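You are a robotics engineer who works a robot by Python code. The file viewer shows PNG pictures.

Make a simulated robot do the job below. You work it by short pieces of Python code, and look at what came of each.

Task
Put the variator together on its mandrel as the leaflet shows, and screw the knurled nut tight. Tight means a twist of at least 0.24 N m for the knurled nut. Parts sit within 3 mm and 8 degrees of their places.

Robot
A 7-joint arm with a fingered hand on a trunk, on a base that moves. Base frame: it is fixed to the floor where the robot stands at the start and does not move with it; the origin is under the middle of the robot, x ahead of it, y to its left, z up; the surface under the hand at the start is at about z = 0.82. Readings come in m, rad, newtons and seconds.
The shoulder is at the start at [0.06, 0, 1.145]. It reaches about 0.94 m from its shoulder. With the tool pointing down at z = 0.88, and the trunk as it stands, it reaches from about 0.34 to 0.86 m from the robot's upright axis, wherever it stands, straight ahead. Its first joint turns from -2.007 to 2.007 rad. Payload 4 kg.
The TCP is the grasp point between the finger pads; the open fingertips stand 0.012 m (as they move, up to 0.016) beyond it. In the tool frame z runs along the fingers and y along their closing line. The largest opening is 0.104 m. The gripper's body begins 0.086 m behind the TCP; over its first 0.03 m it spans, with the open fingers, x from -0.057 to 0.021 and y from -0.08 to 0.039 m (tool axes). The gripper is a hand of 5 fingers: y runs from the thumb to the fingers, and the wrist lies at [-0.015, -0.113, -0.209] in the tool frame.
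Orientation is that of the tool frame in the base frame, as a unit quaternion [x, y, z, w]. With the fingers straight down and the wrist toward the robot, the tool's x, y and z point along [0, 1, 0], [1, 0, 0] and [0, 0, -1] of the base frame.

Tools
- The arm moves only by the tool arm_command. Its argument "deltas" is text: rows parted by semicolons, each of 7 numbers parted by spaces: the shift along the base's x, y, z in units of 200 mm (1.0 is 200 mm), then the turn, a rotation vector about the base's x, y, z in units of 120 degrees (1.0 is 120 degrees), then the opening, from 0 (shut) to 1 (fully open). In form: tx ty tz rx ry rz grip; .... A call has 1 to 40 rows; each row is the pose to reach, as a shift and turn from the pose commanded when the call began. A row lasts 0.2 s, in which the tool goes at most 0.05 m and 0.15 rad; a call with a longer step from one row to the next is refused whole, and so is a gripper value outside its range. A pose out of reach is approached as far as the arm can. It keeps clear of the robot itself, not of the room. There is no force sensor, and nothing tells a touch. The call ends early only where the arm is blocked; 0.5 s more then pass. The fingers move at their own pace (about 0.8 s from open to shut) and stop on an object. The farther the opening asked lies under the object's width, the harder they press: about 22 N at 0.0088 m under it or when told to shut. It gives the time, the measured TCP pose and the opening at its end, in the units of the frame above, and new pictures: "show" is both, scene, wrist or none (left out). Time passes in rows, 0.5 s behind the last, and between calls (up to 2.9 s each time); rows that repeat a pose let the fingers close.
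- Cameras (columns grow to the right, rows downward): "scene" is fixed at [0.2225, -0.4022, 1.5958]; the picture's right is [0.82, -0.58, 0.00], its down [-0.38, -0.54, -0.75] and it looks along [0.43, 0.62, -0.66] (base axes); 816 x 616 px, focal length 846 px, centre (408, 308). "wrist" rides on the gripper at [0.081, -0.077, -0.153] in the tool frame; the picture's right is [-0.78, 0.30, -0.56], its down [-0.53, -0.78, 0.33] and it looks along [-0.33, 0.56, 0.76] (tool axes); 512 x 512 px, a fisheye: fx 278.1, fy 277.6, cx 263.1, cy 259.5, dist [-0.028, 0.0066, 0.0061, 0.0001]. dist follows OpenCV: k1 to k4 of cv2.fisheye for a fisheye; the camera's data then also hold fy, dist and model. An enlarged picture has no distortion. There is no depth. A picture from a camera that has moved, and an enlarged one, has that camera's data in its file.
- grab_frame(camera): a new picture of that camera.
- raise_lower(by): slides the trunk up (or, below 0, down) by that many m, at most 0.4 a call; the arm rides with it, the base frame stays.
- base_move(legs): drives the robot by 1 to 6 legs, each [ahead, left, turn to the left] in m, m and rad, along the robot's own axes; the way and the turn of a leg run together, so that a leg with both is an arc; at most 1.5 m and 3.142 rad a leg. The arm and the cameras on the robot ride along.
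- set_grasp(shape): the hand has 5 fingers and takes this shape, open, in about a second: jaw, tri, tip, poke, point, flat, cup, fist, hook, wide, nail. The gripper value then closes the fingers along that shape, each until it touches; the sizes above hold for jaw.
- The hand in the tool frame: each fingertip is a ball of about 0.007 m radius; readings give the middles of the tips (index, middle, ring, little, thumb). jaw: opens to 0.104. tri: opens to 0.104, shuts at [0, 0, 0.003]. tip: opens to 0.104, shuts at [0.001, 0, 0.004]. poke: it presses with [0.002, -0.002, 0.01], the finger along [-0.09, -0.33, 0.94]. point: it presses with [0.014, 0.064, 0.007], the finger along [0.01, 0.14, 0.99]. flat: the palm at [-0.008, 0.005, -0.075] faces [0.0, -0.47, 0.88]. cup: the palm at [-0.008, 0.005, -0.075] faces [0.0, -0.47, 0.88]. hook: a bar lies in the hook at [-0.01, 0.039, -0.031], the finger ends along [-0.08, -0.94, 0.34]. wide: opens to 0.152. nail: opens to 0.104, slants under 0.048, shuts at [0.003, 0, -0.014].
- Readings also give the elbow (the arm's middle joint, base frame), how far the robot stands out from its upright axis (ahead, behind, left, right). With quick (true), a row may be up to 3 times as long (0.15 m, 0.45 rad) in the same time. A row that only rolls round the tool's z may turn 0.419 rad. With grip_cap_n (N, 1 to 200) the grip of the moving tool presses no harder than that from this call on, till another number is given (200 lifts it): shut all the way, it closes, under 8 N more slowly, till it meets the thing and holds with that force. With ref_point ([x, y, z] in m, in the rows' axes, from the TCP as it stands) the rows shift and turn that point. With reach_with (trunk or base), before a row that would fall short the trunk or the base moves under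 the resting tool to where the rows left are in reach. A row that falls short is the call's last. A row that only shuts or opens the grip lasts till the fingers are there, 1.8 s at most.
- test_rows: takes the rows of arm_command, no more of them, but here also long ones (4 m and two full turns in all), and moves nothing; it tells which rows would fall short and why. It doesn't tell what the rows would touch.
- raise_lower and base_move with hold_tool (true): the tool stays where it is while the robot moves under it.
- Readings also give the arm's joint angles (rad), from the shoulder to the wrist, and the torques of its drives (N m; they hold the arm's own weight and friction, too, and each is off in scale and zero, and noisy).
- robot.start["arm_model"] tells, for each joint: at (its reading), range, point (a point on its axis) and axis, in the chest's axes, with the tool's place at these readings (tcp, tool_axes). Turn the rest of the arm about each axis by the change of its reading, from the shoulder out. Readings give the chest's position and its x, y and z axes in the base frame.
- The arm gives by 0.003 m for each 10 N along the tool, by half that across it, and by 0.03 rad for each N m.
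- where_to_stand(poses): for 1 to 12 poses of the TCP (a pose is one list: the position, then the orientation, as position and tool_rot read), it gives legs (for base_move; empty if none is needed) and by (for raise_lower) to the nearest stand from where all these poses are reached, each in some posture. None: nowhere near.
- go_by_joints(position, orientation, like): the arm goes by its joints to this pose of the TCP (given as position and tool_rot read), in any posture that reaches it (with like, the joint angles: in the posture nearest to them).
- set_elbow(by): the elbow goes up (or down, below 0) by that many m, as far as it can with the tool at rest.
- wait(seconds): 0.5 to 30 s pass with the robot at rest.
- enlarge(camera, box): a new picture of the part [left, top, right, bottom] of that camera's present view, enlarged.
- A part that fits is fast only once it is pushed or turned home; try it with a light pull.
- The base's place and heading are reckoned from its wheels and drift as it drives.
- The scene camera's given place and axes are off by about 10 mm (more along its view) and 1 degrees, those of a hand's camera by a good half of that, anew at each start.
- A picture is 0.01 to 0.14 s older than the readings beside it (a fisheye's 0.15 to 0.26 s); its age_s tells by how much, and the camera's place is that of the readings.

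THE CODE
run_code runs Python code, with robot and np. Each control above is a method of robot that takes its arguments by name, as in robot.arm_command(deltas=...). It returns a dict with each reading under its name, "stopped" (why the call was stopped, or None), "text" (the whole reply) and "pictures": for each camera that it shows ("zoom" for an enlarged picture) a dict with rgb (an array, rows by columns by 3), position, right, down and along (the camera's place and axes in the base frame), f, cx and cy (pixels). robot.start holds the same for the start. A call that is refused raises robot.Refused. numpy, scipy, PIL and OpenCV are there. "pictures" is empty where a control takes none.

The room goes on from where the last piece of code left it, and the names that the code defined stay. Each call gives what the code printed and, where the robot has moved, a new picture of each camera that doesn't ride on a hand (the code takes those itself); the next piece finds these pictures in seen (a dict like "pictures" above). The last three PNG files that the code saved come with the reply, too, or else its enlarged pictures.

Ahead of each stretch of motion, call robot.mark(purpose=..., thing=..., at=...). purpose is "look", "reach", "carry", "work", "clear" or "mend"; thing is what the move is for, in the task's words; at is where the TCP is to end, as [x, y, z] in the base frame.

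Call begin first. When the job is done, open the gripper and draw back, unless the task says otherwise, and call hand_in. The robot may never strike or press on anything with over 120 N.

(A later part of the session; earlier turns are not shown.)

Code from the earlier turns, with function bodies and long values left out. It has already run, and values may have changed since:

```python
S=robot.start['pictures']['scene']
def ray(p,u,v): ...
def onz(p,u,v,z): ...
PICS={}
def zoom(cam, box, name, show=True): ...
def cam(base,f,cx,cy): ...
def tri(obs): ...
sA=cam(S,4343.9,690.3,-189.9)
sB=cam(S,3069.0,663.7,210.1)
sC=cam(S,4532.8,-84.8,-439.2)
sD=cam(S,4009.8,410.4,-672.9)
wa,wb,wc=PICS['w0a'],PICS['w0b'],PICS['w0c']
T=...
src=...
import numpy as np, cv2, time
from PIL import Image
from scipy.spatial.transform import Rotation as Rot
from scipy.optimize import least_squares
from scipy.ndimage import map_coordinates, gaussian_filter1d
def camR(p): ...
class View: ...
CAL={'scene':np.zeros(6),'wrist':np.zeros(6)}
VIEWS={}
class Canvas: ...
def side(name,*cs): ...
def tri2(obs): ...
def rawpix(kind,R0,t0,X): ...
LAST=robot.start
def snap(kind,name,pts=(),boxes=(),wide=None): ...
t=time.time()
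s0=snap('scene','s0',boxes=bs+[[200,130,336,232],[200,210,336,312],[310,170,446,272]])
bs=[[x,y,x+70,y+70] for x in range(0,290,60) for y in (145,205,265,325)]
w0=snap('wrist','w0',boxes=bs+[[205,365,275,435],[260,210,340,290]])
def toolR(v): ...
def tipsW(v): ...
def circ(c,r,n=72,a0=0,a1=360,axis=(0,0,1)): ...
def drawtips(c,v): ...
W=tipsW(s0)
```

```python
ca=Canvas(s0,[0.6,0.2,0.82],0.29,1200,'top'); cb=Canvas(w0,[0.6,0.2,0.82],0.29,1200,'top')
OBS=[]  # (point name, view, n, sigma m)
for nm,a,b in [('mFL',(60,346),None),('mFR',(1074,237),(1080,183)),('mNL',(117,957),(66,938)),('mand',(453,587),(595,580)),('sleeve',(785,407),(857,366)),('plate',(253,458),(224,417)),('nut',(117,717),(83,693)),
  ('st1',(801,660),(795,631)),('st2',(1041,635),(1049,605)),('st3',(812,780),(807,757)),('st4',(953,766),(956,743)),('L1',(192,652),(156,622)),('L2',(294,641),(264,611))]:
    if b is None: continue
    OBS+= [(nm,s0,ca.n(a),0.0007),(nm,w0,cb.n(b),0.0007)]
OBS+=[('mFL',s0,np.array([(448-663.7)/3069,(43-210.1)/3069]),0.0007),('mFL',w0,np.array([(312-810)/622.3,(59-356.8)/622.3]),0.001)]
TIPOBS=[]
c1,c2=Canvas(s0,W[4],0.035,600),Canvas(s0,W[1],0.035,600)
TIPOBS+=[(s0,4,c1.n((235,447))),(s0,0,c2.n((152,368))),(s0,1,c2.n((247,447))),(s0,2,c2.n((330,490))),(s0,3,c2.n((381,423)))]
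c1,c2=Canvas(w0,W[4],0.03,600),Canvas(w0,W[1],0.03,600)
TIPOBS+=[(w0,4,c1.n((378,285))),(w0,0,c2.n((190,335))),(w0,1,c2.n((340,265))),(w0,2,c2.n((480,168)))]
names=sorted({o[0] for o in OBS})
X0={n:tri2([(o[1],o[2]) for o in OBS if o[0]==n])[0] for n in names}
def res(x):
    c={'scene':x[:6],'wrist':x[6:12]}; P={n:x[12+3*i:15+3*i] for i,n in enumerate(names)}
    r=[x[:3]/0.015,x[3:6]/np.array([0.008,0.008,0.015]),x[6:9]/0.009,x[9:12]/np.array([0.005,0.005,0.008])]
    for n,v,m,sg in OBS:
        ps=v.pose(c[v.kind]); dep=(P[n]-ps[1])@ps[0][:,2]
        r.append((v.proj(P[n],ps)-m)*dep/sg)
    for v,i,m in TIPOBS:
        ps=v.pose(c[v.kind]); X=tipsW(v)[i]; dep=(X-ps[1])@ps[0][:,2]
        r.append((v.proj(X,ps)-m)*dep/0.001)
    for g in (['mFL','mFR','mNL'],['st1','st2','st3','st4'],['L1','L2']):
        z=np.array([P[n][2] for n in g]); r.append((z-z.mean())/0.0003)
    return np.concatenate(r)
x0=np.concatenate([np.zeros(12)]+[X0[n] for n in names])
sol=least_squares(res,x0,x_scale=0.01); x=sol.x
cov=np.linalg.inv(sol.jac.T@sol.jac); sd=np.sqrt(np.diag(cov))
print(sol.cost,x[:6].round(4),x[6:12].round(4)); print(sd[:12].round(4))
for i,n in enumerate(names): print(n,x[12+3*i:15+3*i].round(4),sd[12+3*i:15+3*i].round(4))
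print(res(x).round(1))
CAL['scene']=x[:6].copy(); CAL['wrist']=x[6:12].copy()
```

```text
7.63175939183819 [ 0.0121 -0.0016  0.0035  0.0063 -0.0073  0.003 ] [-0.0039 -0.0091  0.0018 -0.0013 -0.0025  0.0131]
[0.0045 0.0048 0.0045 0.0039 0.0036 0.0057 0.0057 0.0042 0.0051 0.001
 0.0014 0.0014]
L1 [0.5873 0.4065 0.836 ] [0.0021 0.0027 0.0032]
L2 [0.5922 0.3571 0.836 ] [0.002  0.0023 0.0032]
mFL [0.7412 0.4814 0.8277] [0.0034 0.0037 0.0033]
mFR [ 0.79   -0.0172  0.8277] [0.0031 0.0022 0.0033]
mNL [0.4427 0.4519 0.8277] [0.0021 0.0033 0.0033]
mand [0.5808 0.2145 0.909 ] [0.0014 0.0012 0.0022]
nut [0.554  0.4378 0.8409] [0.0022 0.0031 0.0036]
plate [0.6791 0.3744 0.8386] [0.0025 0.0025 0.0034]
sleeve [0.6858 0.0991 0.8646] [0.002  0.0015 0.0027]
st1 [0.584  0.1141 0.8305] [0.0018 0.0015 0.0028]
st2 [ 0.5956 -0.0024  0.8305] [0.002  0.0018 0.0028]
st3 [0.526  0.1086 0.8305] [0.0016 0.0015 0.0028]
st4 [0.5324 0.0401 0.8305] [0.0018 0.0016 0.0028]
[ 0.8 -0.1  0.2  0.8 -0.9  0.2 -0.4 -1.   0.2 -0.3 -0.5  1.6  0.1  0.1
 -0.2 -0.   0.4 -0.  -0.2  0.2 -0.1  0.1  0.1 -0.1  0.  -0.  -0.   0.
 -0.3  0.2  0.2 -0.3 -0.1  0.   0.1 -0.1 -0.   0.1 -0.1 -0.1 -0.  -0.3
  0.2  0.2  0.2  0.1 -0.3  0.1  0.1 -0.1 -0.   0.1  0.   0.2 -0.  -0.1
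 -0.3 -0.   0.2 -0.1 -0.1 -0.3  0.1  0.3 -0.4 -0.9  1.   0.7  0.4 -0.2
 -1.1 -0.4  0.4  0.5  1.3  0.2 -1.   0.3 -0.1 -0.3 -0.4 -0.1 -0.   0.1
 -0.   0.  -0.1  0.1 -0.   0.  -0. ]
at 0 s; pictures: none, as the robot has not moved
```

```python
cs=Canvas(s0,[0.5808,0.2145,0.868],0.075,1100).save('a.png'); cw=Canvas(w0,[0.5808,0.2145,0.868],0.075,1100,'top').save('b.png')
```

```text
at 0 s; pictures: a.png, b.png
```

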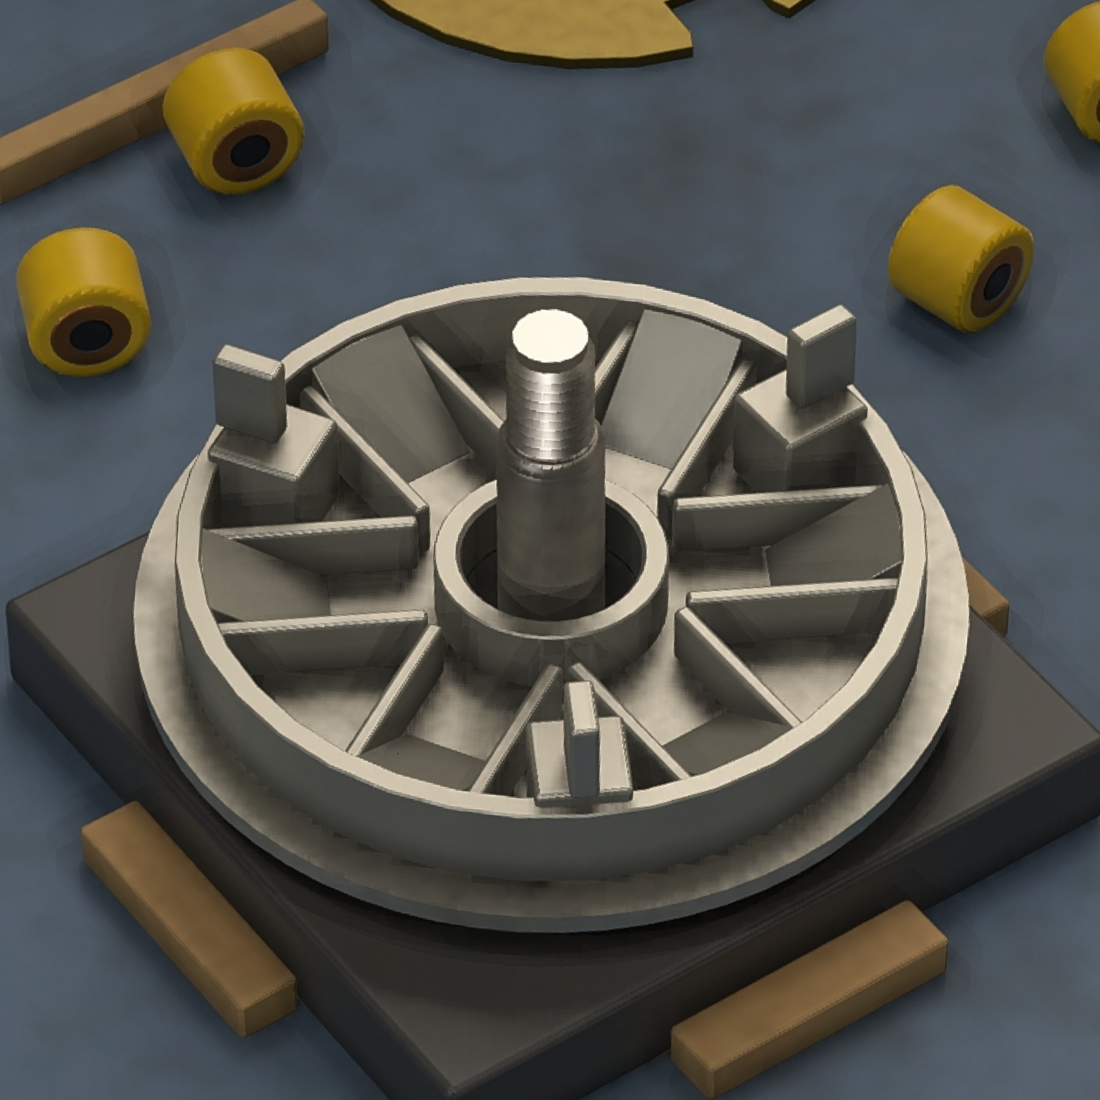

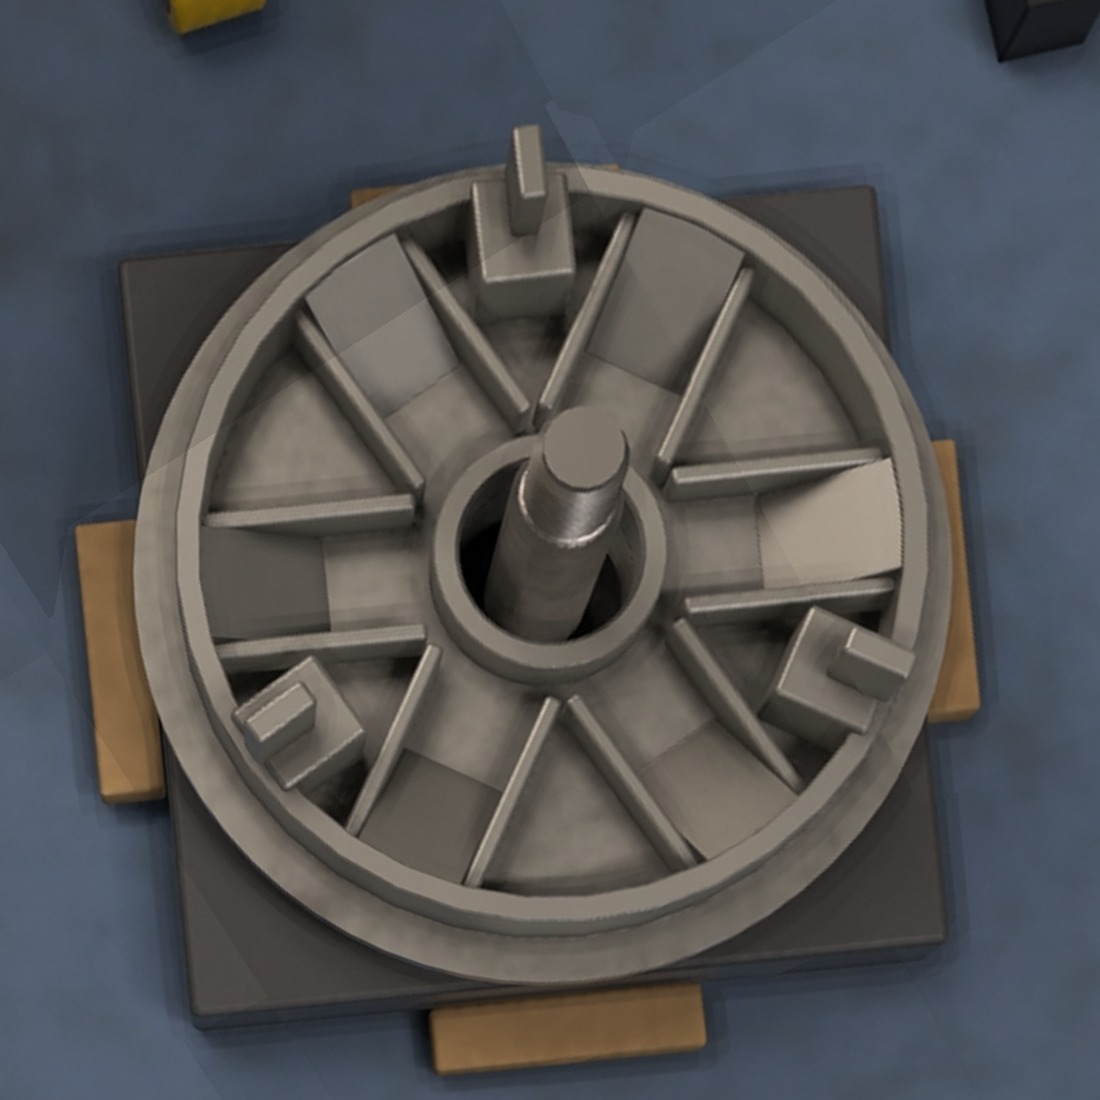

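```python
Hc=np.array([0.5808,0.2145])
for n,a,b in [('mand',(550,336),(585,447)),('hub',(551,553),(550,550)),('rim',(551,547),(553,545)),
 ('fin0',(821,325),(529,161)),('fin1',(250,358),(278,711)),('fin2',(581,708),(878,652)),
 ('post0 in R',(789,446),(573,275)),('post0 in L',(738,397),(483,283)),('post1 in',(335,424),(313,657)),('post1 in2',(295,479),(363,734)),
 ('post2 in',(526,722),(777,694)),('post2 in2',(625,717),(817,607)),('post2 out',(536,800),(862,733)),
 ('rib end',(415,521),(424,634)),('rib end',(423,510),(414,502)),('rib end',(425,616),(435,647)),('rib end',(689,600),(686,606)),('rib end',(675,505),(673,476)),
 ('ramp start',(470,455),(325,536)),('ramp start',(766,546),(600,355)),('base',(452,1092),(945,940)),('base',(8,605),(193,1015))]:
    X,e=tri2([(s0,cs.n(a)),(w0,cw.n(b))]); d=X[:2]-Hc
    print(n,X.round(4),'r',round(np.hypot(*d),4),'ang',round(np.degrees(np.arctan2(d[1],d[0])),1),e[0])
```

```text
mand [0.5807 0.2143 0.909 ] r 0.0002 ang -109.8 5e-05
hub [0.581  0.2144 0.8674] r 0.0002 ang -19.0 3e-05
rim [0.581  0.2142 0.8689] r 0.0003 ang -54.0 0.0002
fin0 [0.6261 0.2189 0.8853] r 0.0456 ang 5.6 7e-05
fin1 [0.5546 0.2516 0.8856] r 0.0454 ang 125.2 0.00019
fin2 [0.5622 0.1734 0.8849] r 0.0451 ang -114.3 0.0001
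post0 in R [0.6168 0.2118 0.8724] r 0.0361 ang -4.3 0.00024
post0 in L [0.6159 0.2239 0.8719] r 0.0363 ang 15.0 0.0002
post1 in [0.5651 0.2469 0.8719] r 0.036 ang 115.8 3e-05
post1 in2 [0.555  0.2401 0.872 ] r 0.0364 ang 135.3 0.00023
post2 in [0.56   0.1844 0.8729] r 0.0366 ang -124.7 7e-05
post2 in2 [0.5719 0.1789 0.8726] r 0.0367 ang -104.1 0.00016
post2 out [0.555  0.1727 0.8715] r 0.0492 ang -121.7 2e-05
rib end [0.5698 0.2316 0.8643] r 0.0204 ang 122.8 0.00059
rib end [0.5801 0.2341 0.8641] r 0.0196 ang 92.0 0.00818
rib end [0.5713 0.2294 0.8474] r 0.0177 ang 122.7 0.00192
rib end [0.5814 0.1942 0.8709] r 0.0203 ang -88.2 0.00893
rib end [0.5885 0.1994 0.8844] r 0.0169 ang -63.0 0.00293
ramp start [0.5856 0.245  0.8574] r 0.0309 ang 81.0 0.00037
ramp start [0.6104 0.2068 0.8605] r 0.0306 ang -14.6 0.00021
base [0.532  0.1549 0.8438] r 0.077 ang -129.3 0.00016
base [0.5213 0.2637 0.8429] r 0.0773 ang 140.4 0.0002
at 0 s; pictures: none, as the robot has not moved
```

```python
src2 = r'''
def Rz(a): c,s=np.cos(a),np.sin(a); return np.array([[c,-s,0],[s,c,0],[0,0,1.]])
def unit(v): v=np.asarray(v,float); return v/np.linalg.norm(v,axis=-1,keepdims=True)
# every edge set: (points, tangents, outward dirs, usable mask)
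def cat(L): return tuple(np.concatenate([l[i] for l in L]) for i in range(4))
def e_circle(c,r,R=np.eye(3),n=60,ok=None):
    a=np.arange(n)*2*np.pi/n+0.013
    o=np.cos(a)[:,None]*R[:,0]+np.sin(a)[:,None]*R[:,1]; T=-np.sin(a)[:,None]*R[:,0]+np.cos(a)[:,None]*R[:,1]
    X=np.asarray(c)+r*o
    return X,T,o,(np.ones(n,bool) if ok is None else ok(X,o))
def e_seg(a,b,o,n=6,ok=True,m=0.15):
    a=np.asarray(a,float);b=np.asarray(b,float); s=np.linspace(m,1-m,n)[:,None]
    return a+(b-a)*s,np.tile(unit(b-a),(n,1)),np.tile(o,(n,1)),np.full(n,bool(ok))
def e_box(c,R,h,t,n=5,which='sil',rr=0.0):
    L=[]; c=np.asarray(c,float)
    for k in range(3):
        i,j=(k+1)%3,(k+2)%3
        for si in (-1,1):
            for sj in (-1,1):
                m=c+si*(h[i]-rr)*R[:,i]+sj*(h[j]-rr)*R[:,j]
                v1=(t-m)@R[:,i]*si>0; v2=(t-m)@R[:,j]*sj>0
                o=si*R[:,i]+sj*R[:,j]
                if rr:
                    w=unit(np.cross(R[:,k],t-m)); w=w*np.sign(w@o); m=m+rr*w
                ok=(v1!=v2) if which=='sil' else (v1 or v2)
                L.append(e_seg(m-h[k]*R[:,k],m+h[k]*R[:,k],o,n,ok))
    return cat(L)
def e_cyl(c,R,r,h,t,n=40,rr=0.0,ns=8):
    """silhouette of a cylinder, axis R[:,2], half length h, edges rounded by rr"""
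    c=np.asarray(c,float); ax=R[:,2]; L=[]
    for s in (-1,1):
        X,T,o,_=e_circle(c+s*(h-rr)*ax,r-rr,R,n)
        v1=((t-X)@ax*s)>0; v2=np.einsum('ij,ij->i',t-X,o)>0
        oo=o+s*ax
        if rr:
            w=unit(np.cross(T,t-X)); w=w*np.sign(np.einsum('ij,ij->i',w,oo))[:,None]; X=X+rr*w
        L.append((X,T,oo,v1!=v2))
    w=unit(np.cross(ax,t-c)); d=(t-c)-ax*((t-c)@ax); D=np.linalg.norm(d)
    for s in (-1,1):
        o=s*w*np.sqrt(max(1-(r/D)**2,0))+d/D*(r/D); L.append(e_seg(c-h*ax+r*o,c+h*ax+r*o,o,ns))
    return cat(L)
def e_rect(c,R,hx,hy,n=4):
    c=np.asarray(c,float); a,b=R[:,0],R[:,1]
    return cat([e_seg(c+s*hx*a-hy*b,c+s*hx*a+hy*b,s*a,n) for s in(-1,1)]+[e_seg(c+s*hy*b-hx*a,c+s*hy*b+hx*a,s*b,n) for s in(-1,1)])
def chan(rgb,ch):
    r,g,b=rgb[...,0],rgb[...,1],rgb[...,2]; l=(r+g+b)/3
    if ch=='lum': return l
    if ch=='rb': return r-b
    if ch=='b': return b
    if ch=='sat': return (r-b)/(l+15)*100
class Curve:
    """fn(P,t,view) -> edge set; ch channel; pol: +1 rises outward, -1 falls outward, 0 either"""
    def __init__(s,name,fn,ch='lum',pol=0,thr=6,check=None): s.name,s.fn,s.ch,s.pol,s.thr,s.check=name,fn,ch,pol,thr,check
def measure(v,cv,P,L,occl=None):
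    ps=v.pose(); R,t=ps; X,T,O,ok=cv.fn(P,t,v); ok=ok.copy()
    dep=(X-t)@R[:,2]; ok&=dep>0.03
    if occl is not None: ok&=~occl(v,cv,X)
    idx=np.where(ok)[0]
    if not len(idx): return None
    X,T,O,dep=X[idx],T[idx],O[idx],dep[idx]
    ray=unit(X-t); Tp=unit(T-ray*np.einsum('ij,ij->i',T,ray)[:,None]); N=np.cross(ray,Tp)
    N*=np.where(np.einsum('ij,ij->i',N,O)>=0,1,-1)[:,None]
    st=max(0.00005,L/30); m=int((L+0.0008)/st); s=np.arange(-m,m+1)*st
    Q=X[:,None,None]+s[None,:,None,None]*N[:,None,None]+np.array([-.0003,0,.0003])[None,None,:,None]*Tp[:,None,None]
    rgb=v.sample(v.proj(Q,ps)).mean(2); prof=chan(rgb,cv.ch); good=np.isfinite(prof).all(1); prof=np.nan_to_num(prof)
    sg=max(0.00013/st,1.0); g=gaussian_filter1d(prof,sg,axis=1,order=1,mode='nearest')*sg*3.5
    g=np.abs(g) if cv.pol==0 else g*cv.pol
    pk=np.zeros_like(g,bool); pk[:,1:-1]=(g[:,1:-1]>=g[:,:-2])&(g[:,1:-1]>g[:,2:])&(g[:,1:-1]>cv.thr)
    sc=np.where(pk&(np.abs(s)<=L),g*np.exp(-0.5*(s/(0.6*L))**2),0); j=sc.argmax(1); ii=np.arange(len(j)); good&=sc[ii,j]>0
    j=np.clip(j,1,len(s)-2); a,b,c=g[ii,j-1],g[ii,j],g[ii,j+1]; off=s[j]+st*np.clip(0.5*(a-c)/(a-2*b+c-1e-9),-1,1)
    if cv.check is not None:
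        k=int(0.0007/st); good&=cv.check(np.nan_to_num(rgb[ii,np.clip(j-k,0,None)]),np.nan_to_num(rgb[ii,np.clip(j+k,None,len(s)-1)]))
    if not good.any(): return None
    M=X+off[:,None]*N; dM=unit(M-t); Npl=unit(np.cross(dM,Tp)); Npl*=np.sign(np.einsum('ij,ij->i',Npl,N))[:,None]
    return dict(v=v,cv=cv,idx=idx[good],n=v.proj(M,ps)[good],N=(Npl@R)[good],tot=len(idx))
def fit(P,free,pairs,Ls=(0.002,0.001,0.0005),cal=(),dviews=(),prior=None,occl=None,extra=None,sig=0.00015,verbose=True,dsig=(0.002,0.0006),calprior=None):
    """pairs: list of (view, curve). free: names in P. cal: camera kinds to adjust. dviews: wrist views whose tool pose may shift."""
    free=list(free); prior=prior or {}; P0=dict(P); nf=len(free)
    def unpack(x):
        Q=dict(P); Q.update(zip(free,x[:nf])); k=nf; C=dict(CAL); D={}
        for kd in cal: C[kd]=x[k:k+6]; k+=6
        for v in dviews: D[v.name]=x[k:k+6]; k+=6
        return Q,C,D
    x=np.concatenate([[P[k] for k in free]]+[CAL[k] for k in cal]+[v.d for v in dviews])
    for L in Ls:
        Ms=[m for m in (measure(v,cv,P,L,occl) for v,cv in pairs) if m]
        if not Ms: print('no edges'); return []
        def raw(x):
            Q,C,D=unpack(x); ps={}; r=[]
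            for m in Ms:
                v=m['v']
                if v.name not in ps: ps[v.name]=v.pose(C[v.kind],D.get(v.name))
                R,t=ps[v.name]; X=m['cv'].fn(Q,t,v)[0][m['idx']]
                r.append(np.einsum('ij,ij->i',(X-t)@R,m['N']))
            return r,Q,C,D
        sc=max(sig,L/5)
        def fun(x):
            r,Q,C,D=raw(x); r=np.concatenate(r)/sc; r=np.sign(r)*np.sqrt(np.log1p(r*r))*0.5
            out=[r,np.array([(Q[k]-(p[0] if p[0] is not None else P0[k]))/p[1] for k,p in prior.items()])]
            for kd in cal: out.append(C[kd]/np.array([.015]*3+[.012]*3) if kd=='scene' else C[kd]/np.array([.009]*3+[.008]*3))
            for d in D.values(): out+= [d[:3]/dsig[0],d[3:]/dsig[1]]
            if extra: out.append(extra(Q,C,D))
            return np.concatenate(out)
        sol=least_squares(fun,x,x_scale='jac',max_nfev=15,diff_step=None); x=sol.x
        r,Q,C,D=raw(x); P.update(Q)
        for kd in cal: CAL[kd]=np.array(C[kd])
        for v in dviews: v.d=np.array(D[v.name])
    sd=np.sqrt(np.abs(np.diag(np.linalg.pinv(sol.jac.T@sol.jac,1e-14)))); fit.sd=dict(zip(free,sd)); fit.sdall=sd
    for m,ri in zip(Ms,r): m['r']=ri
    if verbose:
        for vn in dict.fromkeys(m['v'].name for m in Ms):
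            rr=np.concatenate([m['r'] for m in Ms if m['v'].name==vn]); print('  view',vn,'n',len(rr),'/',sum(m['tot'] for m in Ms if m['v'].name==vn),'median |r| mm',round(np.median(np.abs(rr))*1e3,3))
    return Ms
def overlay(c,P,curves,Ms=(),occl=None):
    t=c.v.pose()[1]
    for cv in curves:
        X,T,O,ok=cv.fn(P,t,c.v)
        if occl is not None: ok=ok&~occl(c.v,cv,X)
        if ok.any(): c.dots(X[ok],(255,0,0),1.3)
    for m in Ms:
        if m['v'] is c.v: c.dots(m['n'],(0,255,0),0.8,True)
    return c
def show(P,keys,sd=True): print('  '+', '.join('%s %.4f%s'%(k,P[k],('(%.1f)'%(fit.sd[k]*1e3) if sd and k in fit.sd else '')) for k in keys))
'''
open('fit.py','w').write(src2); exec(src2)
P=dict(mz=0.8277,hx=0.5809,hy=0.2143,hyaw=np.radians(5.5),rim_z=0.8689,rim_ro=0.051,rim_ri=0.048,hub_z=0.8674,hub_ro=0.0157,hub_ri=0.0127,man_z=0.909,man_r=0.005,
 fin_z=0.8853,fin_rc=0.0454,fin_hl=0.0046,fin_hw=0.0018,post_z=0.8722,post_rc=0.0425,post_hl=0.0067,post_hw=0.0062,fl_r=0.057,fl_z=0.856,
 s_hl=0.0082,s_hw=0.003,s_h=0.0028,s_yaw=np.radians(5.5),L_hl=0.031,L_hw=0.003,L_h=0.008)
# strips' first places from the scene map
sp=[(801,660),(843,656),(900,650),(942,645),(999,640),(1041,635),(812,780),(855,776),(911,770),(953,766),(1010,760),(1052,755)]
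for i,a in enumerate(sp):
    X=s0.onz(ca.n(a),0.8305); P['s%dx'%i],P['s%dy'%i]=X[:2]
for i,a in enumerate([(192,652),(294,641)]):
    X=s0.onz(ca.n(a),0.836); P['L%dx'%i],P['L%dy'%i]=X[:2]
def onmat(i,o): return (i[:,0]-i[:,2]>12)&(o[:,2]-o[:,0]>4)&(i[:,2]>0.3*i[:,0])
def mkstrip(k,i): return Curve('%s%d'%(k,i),lambda P,t,v:e_box([P['%s%dx'%(k,i)],P['%s%dy'%(k,i)],P['mz']+P[k+'_h']/2],Rz(P['s_yaw']),[P[k+'_hl'],P[k+'_hw'],P[k+'_h']/2],t,4 if k=='s' else 10),'rb',-1,8,onmat)
STR=[mkstrip('s',i) for i in range(12)]+[mkstrip('L',i) for i in range(2)]
def H(P,z): return np.array([P['hx'],P['hy'],z])
def far(t,m=0.25): return lambda X,o: np.einsum('ij,ij->i',unit((t-X)*[1,1,0]),o)<-m
def near(t,m=0.25): return lambda X,o: np.einsum('ij,ij->i',unit((t-X)*[1,1,0]),o)>m
HOU=[Curve('rim_o',lambda P,t,v:e_circle(H(P,P['rim_z']),P['rim_ro'],n=120),'lum',-1),
 Curve('rim_i',lambda P,t,v:e_circle(H(P,P['rim_z']),P['rim_ri'],n=120),'lum',1),
 Curve('hub_o',lambda P,t,v:e_circle(H(P,P['hub_z']),P['hub_ro'],n=50),'lum',-1),
 Curve('hub_i',lambda P,t,v:e_circle(H(P,P['hub_z']),P['hub_ri'],n=50),'lum',1),
 Curve('man',lambda P,t,v:e_circle(H(P,P['man_z']),P['man_r'],n=30),'lum',-1)]
def finC(P,k,r,z): return H(P,z)+Rz(P['hyaw']+k*2*np.pi/3)[:,0]*r
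for k in range(3):
    HOU.append(Curve('fin%d'%k,lambda P,t,v,k=k:e_box(finC(P,k,P['fin_rc'],(P['fin_z']+P['post_z'])/2),Rz(P['hyaw']+k*2*np.pi/3),[P['fin_hl'],P['fin_hw'],(P['fin_z']-P['post_z'])/2],t,5,rr=0.0005),'lum',0))
    HOU.append(Curve('post%d'%k,lambda P,t,v,k=k:e_rect(finC(P,k,P['post_rc'],P['post_z']),Rz(P['hyaw']+k*2*np.pi/3),P['post_hl'],P['post_hw'],6),'lum',-1))
def tipextra(Q,C,D):
    r=[]
    for v,i,m in TIPOBS:
        ps=v.pose(C[v.kind],np.zeros(6)); X=tipsW(v)[i]; dep=(X-ps[1])@ps[0][:,2]; r.append((v.proj(X,ps)-m)*dep/0.001)
    return np.concatenate(r)
WF=list(P.keys()); WF.remove('fl_r'); WF.remove('fl_z')
t=time.time()
Ms=fit(P,WF,[(v,c) for v in (s0,w0) for c in STR+HOU],Ls=(0.001,0.0006),cal=('scene','wrist'),extra=tipextra)
print(time.time()-t); show(P,WF[:26]); print(CAL)
overlay(Canvas(s0,H(P,.868),0.065,1000),P,HOU,Ms).save('a.png'); overlay(Canvas(w0,H(P,.868),0.065,1000,'top'),P,HOU,Ms).save('b.png')
```

```text
view s0 n 876 / 940 median |r| mm 0.035
  view w0 n 856 / 916 median |r| mm 0.049
67.6407482624054
  mz 0.8297(1.9), hx 0.5800(0.6), hy 0.2141(0.6), hyaw 0.0982(5.4), rim_z 0.8717(1.7), rim_ro 0.0507(0.3), rim_ri 0.0477(0.3), hub_z 0.8687(1.7), hub_ro 0.0158(0.1), hub_ri 0.0130(0.1), man_z 0.9099(1.4), man_r 0.0050(0.1), fin_z 0.8865(1.6), fin_rc 0.0453(0.3), fin_hl 0.0047(0.1), fin_hw 0.0019(0.0), post_z 0.8735(1.6), post_rc 0.0420(0.3), post_hl 0.0066(0.1), post_hw 0.0063(0.1), s_hl 0.0078(0.1), s_hw 0.0027(0.0), s_h 0.0029(0.1), s_yaw 0.1020(5.9), L_hl 0.0299(0.2), L_hw 0.0028(0.1)
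{'scene': array([ 0.01136029, -0.00453323,  0.00392512,  0.00848654, -0.00807889,
        0.00542316]), 'wrist': array([-0.00611828, -0.00951728,  0.00024128, -0.00120624, -0.00294231,
        0.01328961])}
at 0 s; pictures: a.png, b.png
```

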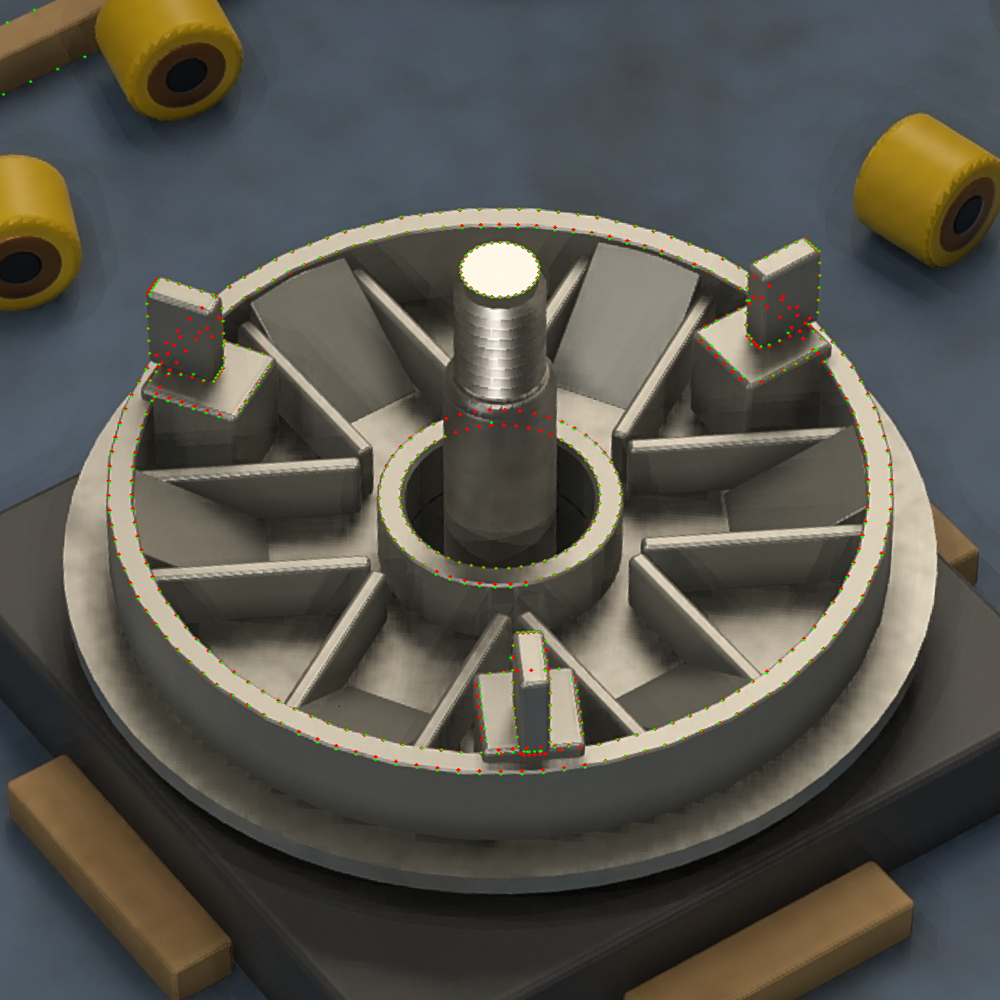

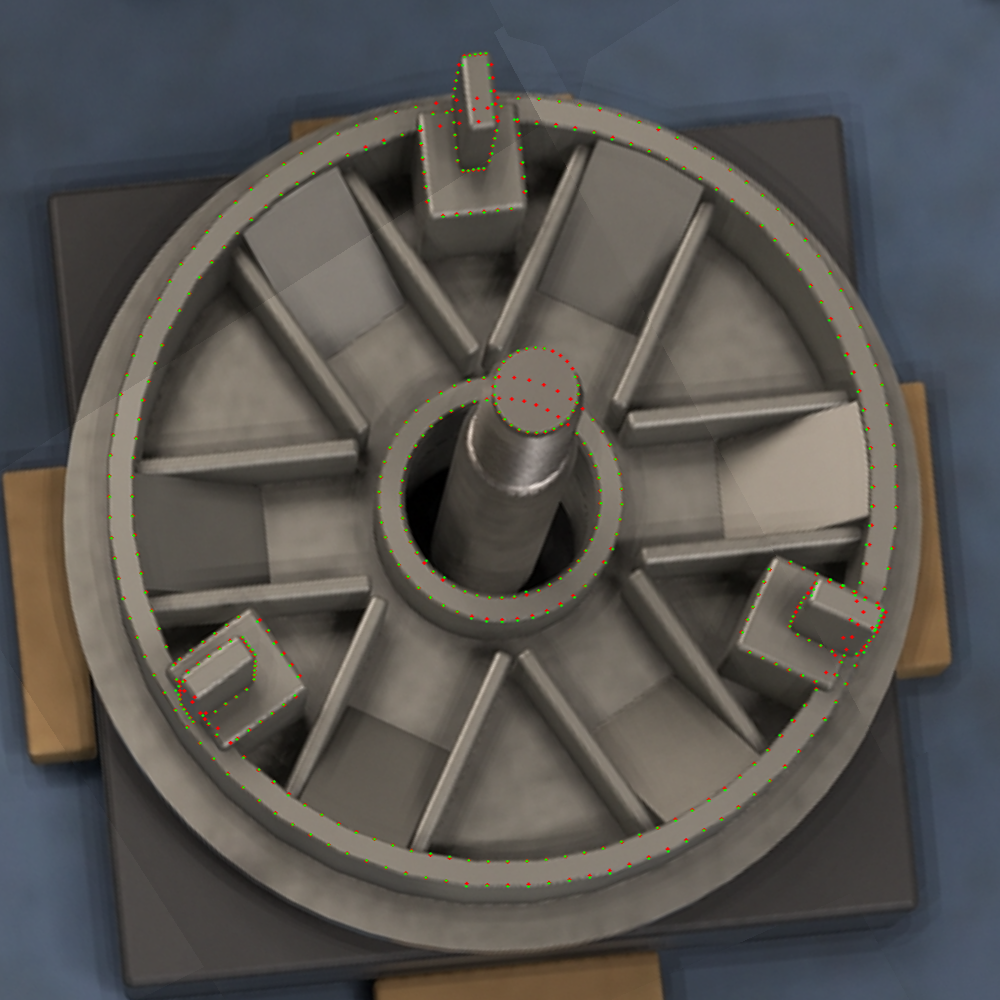

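```python
def t2(a,b): return tri2([(s0,ca.n(a)),(w0,cb.n(b))])[0]
def axR(yaw):  # columns: e1 (up), e2, axis (horizontal)
    a=np.array([np.cos(yaw),np.sin(yaw),0]); u=np.array([0,0,1.]); return np.array([u,np.cross(a,u),a]).T
RP=[((370,704),(348,678),100),((322,626),(296,595),88),((486,461),(472,420),100),((438,374),(420,327),88),((558,391),(549,346),-32),((1005,462),(1030,423),30)]
P.update(r_r=0.0095,r_h=0.008)
for i,(a,b,y) in enumerate(RP):
    X=t2(a,b); P['r%dx'%i],P['r%dy'%i],P['r%da'%i]=X[0],X[1],np.radians(y); print(i,X)
P['r0a']=np.radians(75)
def yel(i,o): return (i[:,0]-i[:,2]>35)&(o[:,0]-o[:,2]<15)
ROL=[Curve('r%d'%i,lambda P,t,v,i=i:e_cyl([P['r%dx'%i],P['r%dy'%i],P['mz']+P['r_r']],axR(P['r%da'%i]),P['r_r'],P['r_h'],t,40,0.001),'rb',-1,8,yel) for i in range(6)]
fr=['r_r','r_h']+['r%d%s'%(i,k) for i in range(6) for k in 'xya']
Ms=fit(P,fr,[(v,c) for v in (s0,w0) for c in ROL],Ls=(0.003,0.0015,0.0006)); show(P,fr)
rows=[]
for v in (s0,w0):
    rows.append(np.concatenate([overlay(Canvas(v,[P['r%dx'%i],P['r%dy'%i],P['mz']+.01],0.018,250),P,[ROL[i]],Ms).im for i in range(6)],1))
Image.fromarray(np.concatenate(rows)).save('a.png')
GP=[t2((742,467),(746,427)),t2((914,288),(930,236)),t2((804,824),(812,806))]; print(GP)
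rows=[]
for v in (s0,w0):
    rows.append(np.concatenate([Canvas(v,X,0.018,450,gamma=0.6).im for X in GP],1))
Image.fromarray(np.concatenate(rows)).save('b.png')
```

```text
0 [0.56019033 0.31802684 0.8385571 ]
1 [0.59772609 0.3414875  0.8384904 ]
2 [0.67610805 0.26182521 0.83885558]
3 [0.71796635 0.2852217  0.8387675 ]
4 [0.70935585 0.22713707 0.83870959]
5 [0.67377995 0.01143823 0.83920138]
  view s0 n 301 / 336 median |r| mm 0.039
  view w0 n 284 / 336 median |r| mm 0.039
  r_r 0.0089(0.0), r_h 0.0070(0.0), r0x 0.5598(0.0), r0y 0.3177(0.1), r0a 1.2544(11.6), r1x 0.5971(0.1), r1y 0.3414(0.1), r1a 1.4440(12.8), r2x 0.6761(0.1), r2y 0.2619(0.1), r2a 1.8776(11.0), r3x 0.7178(0.1), r3y 0.2852(0.1), r3a 1.4003(10.9), r4x 0.7090(0.1), r4y 0.2271(0.1), r4a -0.5082(11.1), r5x 0.6737(0.1), r5y 0.0113(0.0), r5a 0.4500(11.1)
[array([0.67272827, 0.13846106, 0.83843125]), array([0.75803649, 0.05600769, 0.83803351]), array([0.5020719 , 0.10830743, 0.83827527])]
at 0 s; pictures: a.png, b.png
```

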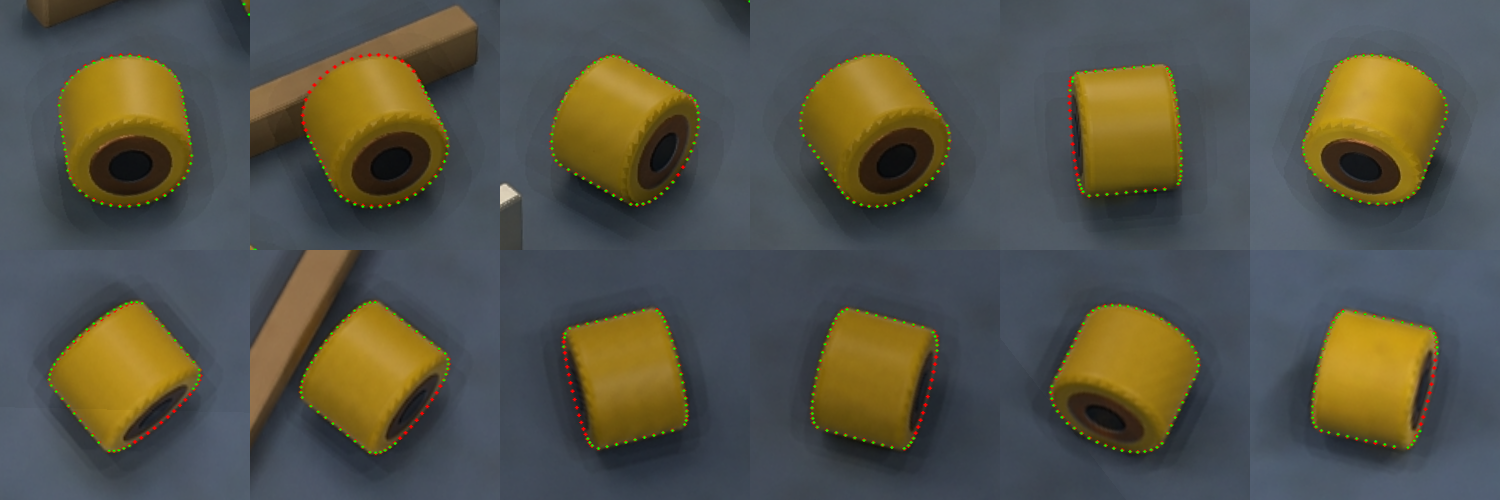

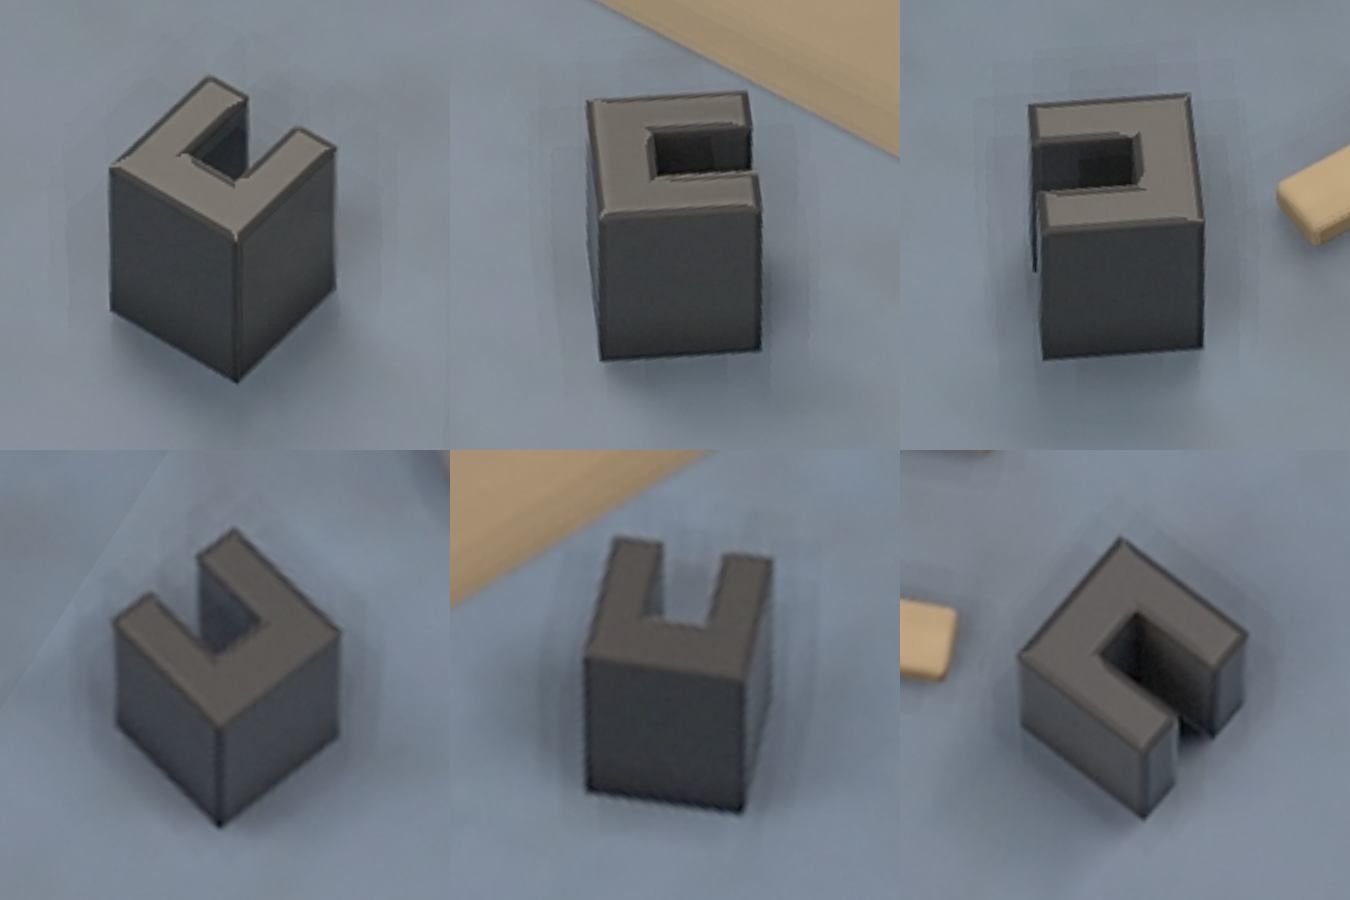

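```python
P.update(g_hl=0.0065,g_hw=0.0063,g_h=0.016,g_sw=0.0024,g_sx=-0.0015)
for i,(X,a) in enumerate(zip(GP,(12,-38,160))): P['g%dx'%i],P['g%dy'%i],P['g%da'%i]=X[0],X[1],np.radians(a)
def e_slide_sil(c,R,P,t):
    # c: middle of the block; local x points to the open side
    X,T,O,ok=e_box(c,R,[P['g_hl'],P['g_hw'],P['g_h']/2],t,8,rr=0.0003)
    Lc=(X-c)@R; ok=ok&~((Lc[:,0]>0.003)&(np.abs(Lc[:,1])<P['g_sw']+0.0006))
    return X,T,O,ok
def e_slide_top(c,R,P,t):
    z=P['g_h']/2; w=lambda x,y:c+R@np.array([x,y,z]); a,b,sw,sx=P['g_hl'],P['g_hw'],P['g_sw'],P['g_sx']
    return cat([e_seg(w(sx,s*sw),w(a,s*sw),-s*R[:,1],6) for s in(-1,1)]+[e_seg(w(sx,-sw),w(sx,sw),R[:,0],4,m=0.25)])
def gc(P,i): return np.array([P['g%dx'%i],P['g%dy'%i],P['mz']+P['g_h']/2])
GU=[Curve('g%d'%i,lambda P,t,v,i=i:e_slide_sil(gc(P,i),Rz(P['g%da'%i]),P,t),'b',1,5) for i in range(3)]
GT=[Curve('gt%d'%i,lambda P,t,v,i=i:e_slide_top(gc(P,i),Rz(P['g%da'%i]),P,t),'lum',0,4) for i in range(3)]
fr=['g_hl','g_hw','g_h']+['g%d%s'%(i,k) for i in range(3) for k in 'xya']
Ms=fit(P,fr,[(v,c) for v in (s0,w0) for c in GU],Ls=(0.002,0.001,0.0005)); show(P,fr)
M2=fit(P,['g_sw','g_sx'],[(v,c) for v in (s0,w0) for c in GT],Ls=(0.0006,0.0004)); show(P,['g_sw','g_sx'])
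Image.fromarray(np.concatenate([np.concatenate([overlay(Canvas(v,gc(P,i),0.016,400,gamma=0.6),P,[GU[i],GT[i]],Ms+M2).im for i in range(3)],1) for v in (s0,w0)])).save('a.png')
X=t2((785,407),(857,366)); P.update(vx=X[0],vy=X[1],v_h=X[2]-P['mz'],v_r=0.0118,v_ri=0.008)
X=t2((253,458),(224,417)); P.update(px=X[0],py=X[1],p_hh=X[2]-P['mz'],p_hr=0.0135,p_ri=0.0082,p_r=0.046,p_t=0.002,pa=np.radians(-88),p_nr=0.0345,p_nw=0.0072)
X=t2((117,717),(83,693)); P.update(nx=X[0],ny=X[1],n_h=X[2]-P['mz'],n_r=0.017,n_ri=0.0063)
show(P,'vx vy v_h px py p_hh nx ny n_h'.split(),False)
Image.fromarray(np.concatenate([np.concatenate([Canvas(v,X,h,500,gamma=0.7).im for X,h in (([P['vx'],P['vy'],.848],.03),([P['px'],P['py'],.835],.052),([P['nx'],P['ny'],.837],.025))],1) for v in (s0,w0)])).save('b.png')
```

```text
view s0 n 132 / 132 median |r| mm 0.031
  view w0 n 132 / 132 median |r| mm 0.044
  g_hl 0.0065(0.0), g_hw 0.0065(0.0), g_h 0.0171(0.1), g0x 0.6724(0.1), g0y 0.1384(0.1), g0a 0.2264(15.6), g1x 0.7577(0.1), g1y 0.0558(0.0), g1a -0.7694(9.2), g2x 0.5014(0.0), g2y 0.1085(0.1), g2a 2.7403(10.4)
  view s0 n 48 / 48 median |r| mm 0.082
  view w0 n 45 / 48 median |r| mm 0.039
  g_sw 0.0024(0.0), g_sx -0.0015(0.1)
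  vx 0.6845, vy 0.0992, v_h 0.0359, px 0.6773, py 0.3733, p_hh 0.0105, nx 0.5528, ny 0.4365, n_h 0.0129
at 0 s; pictures: a.png, b.png
```

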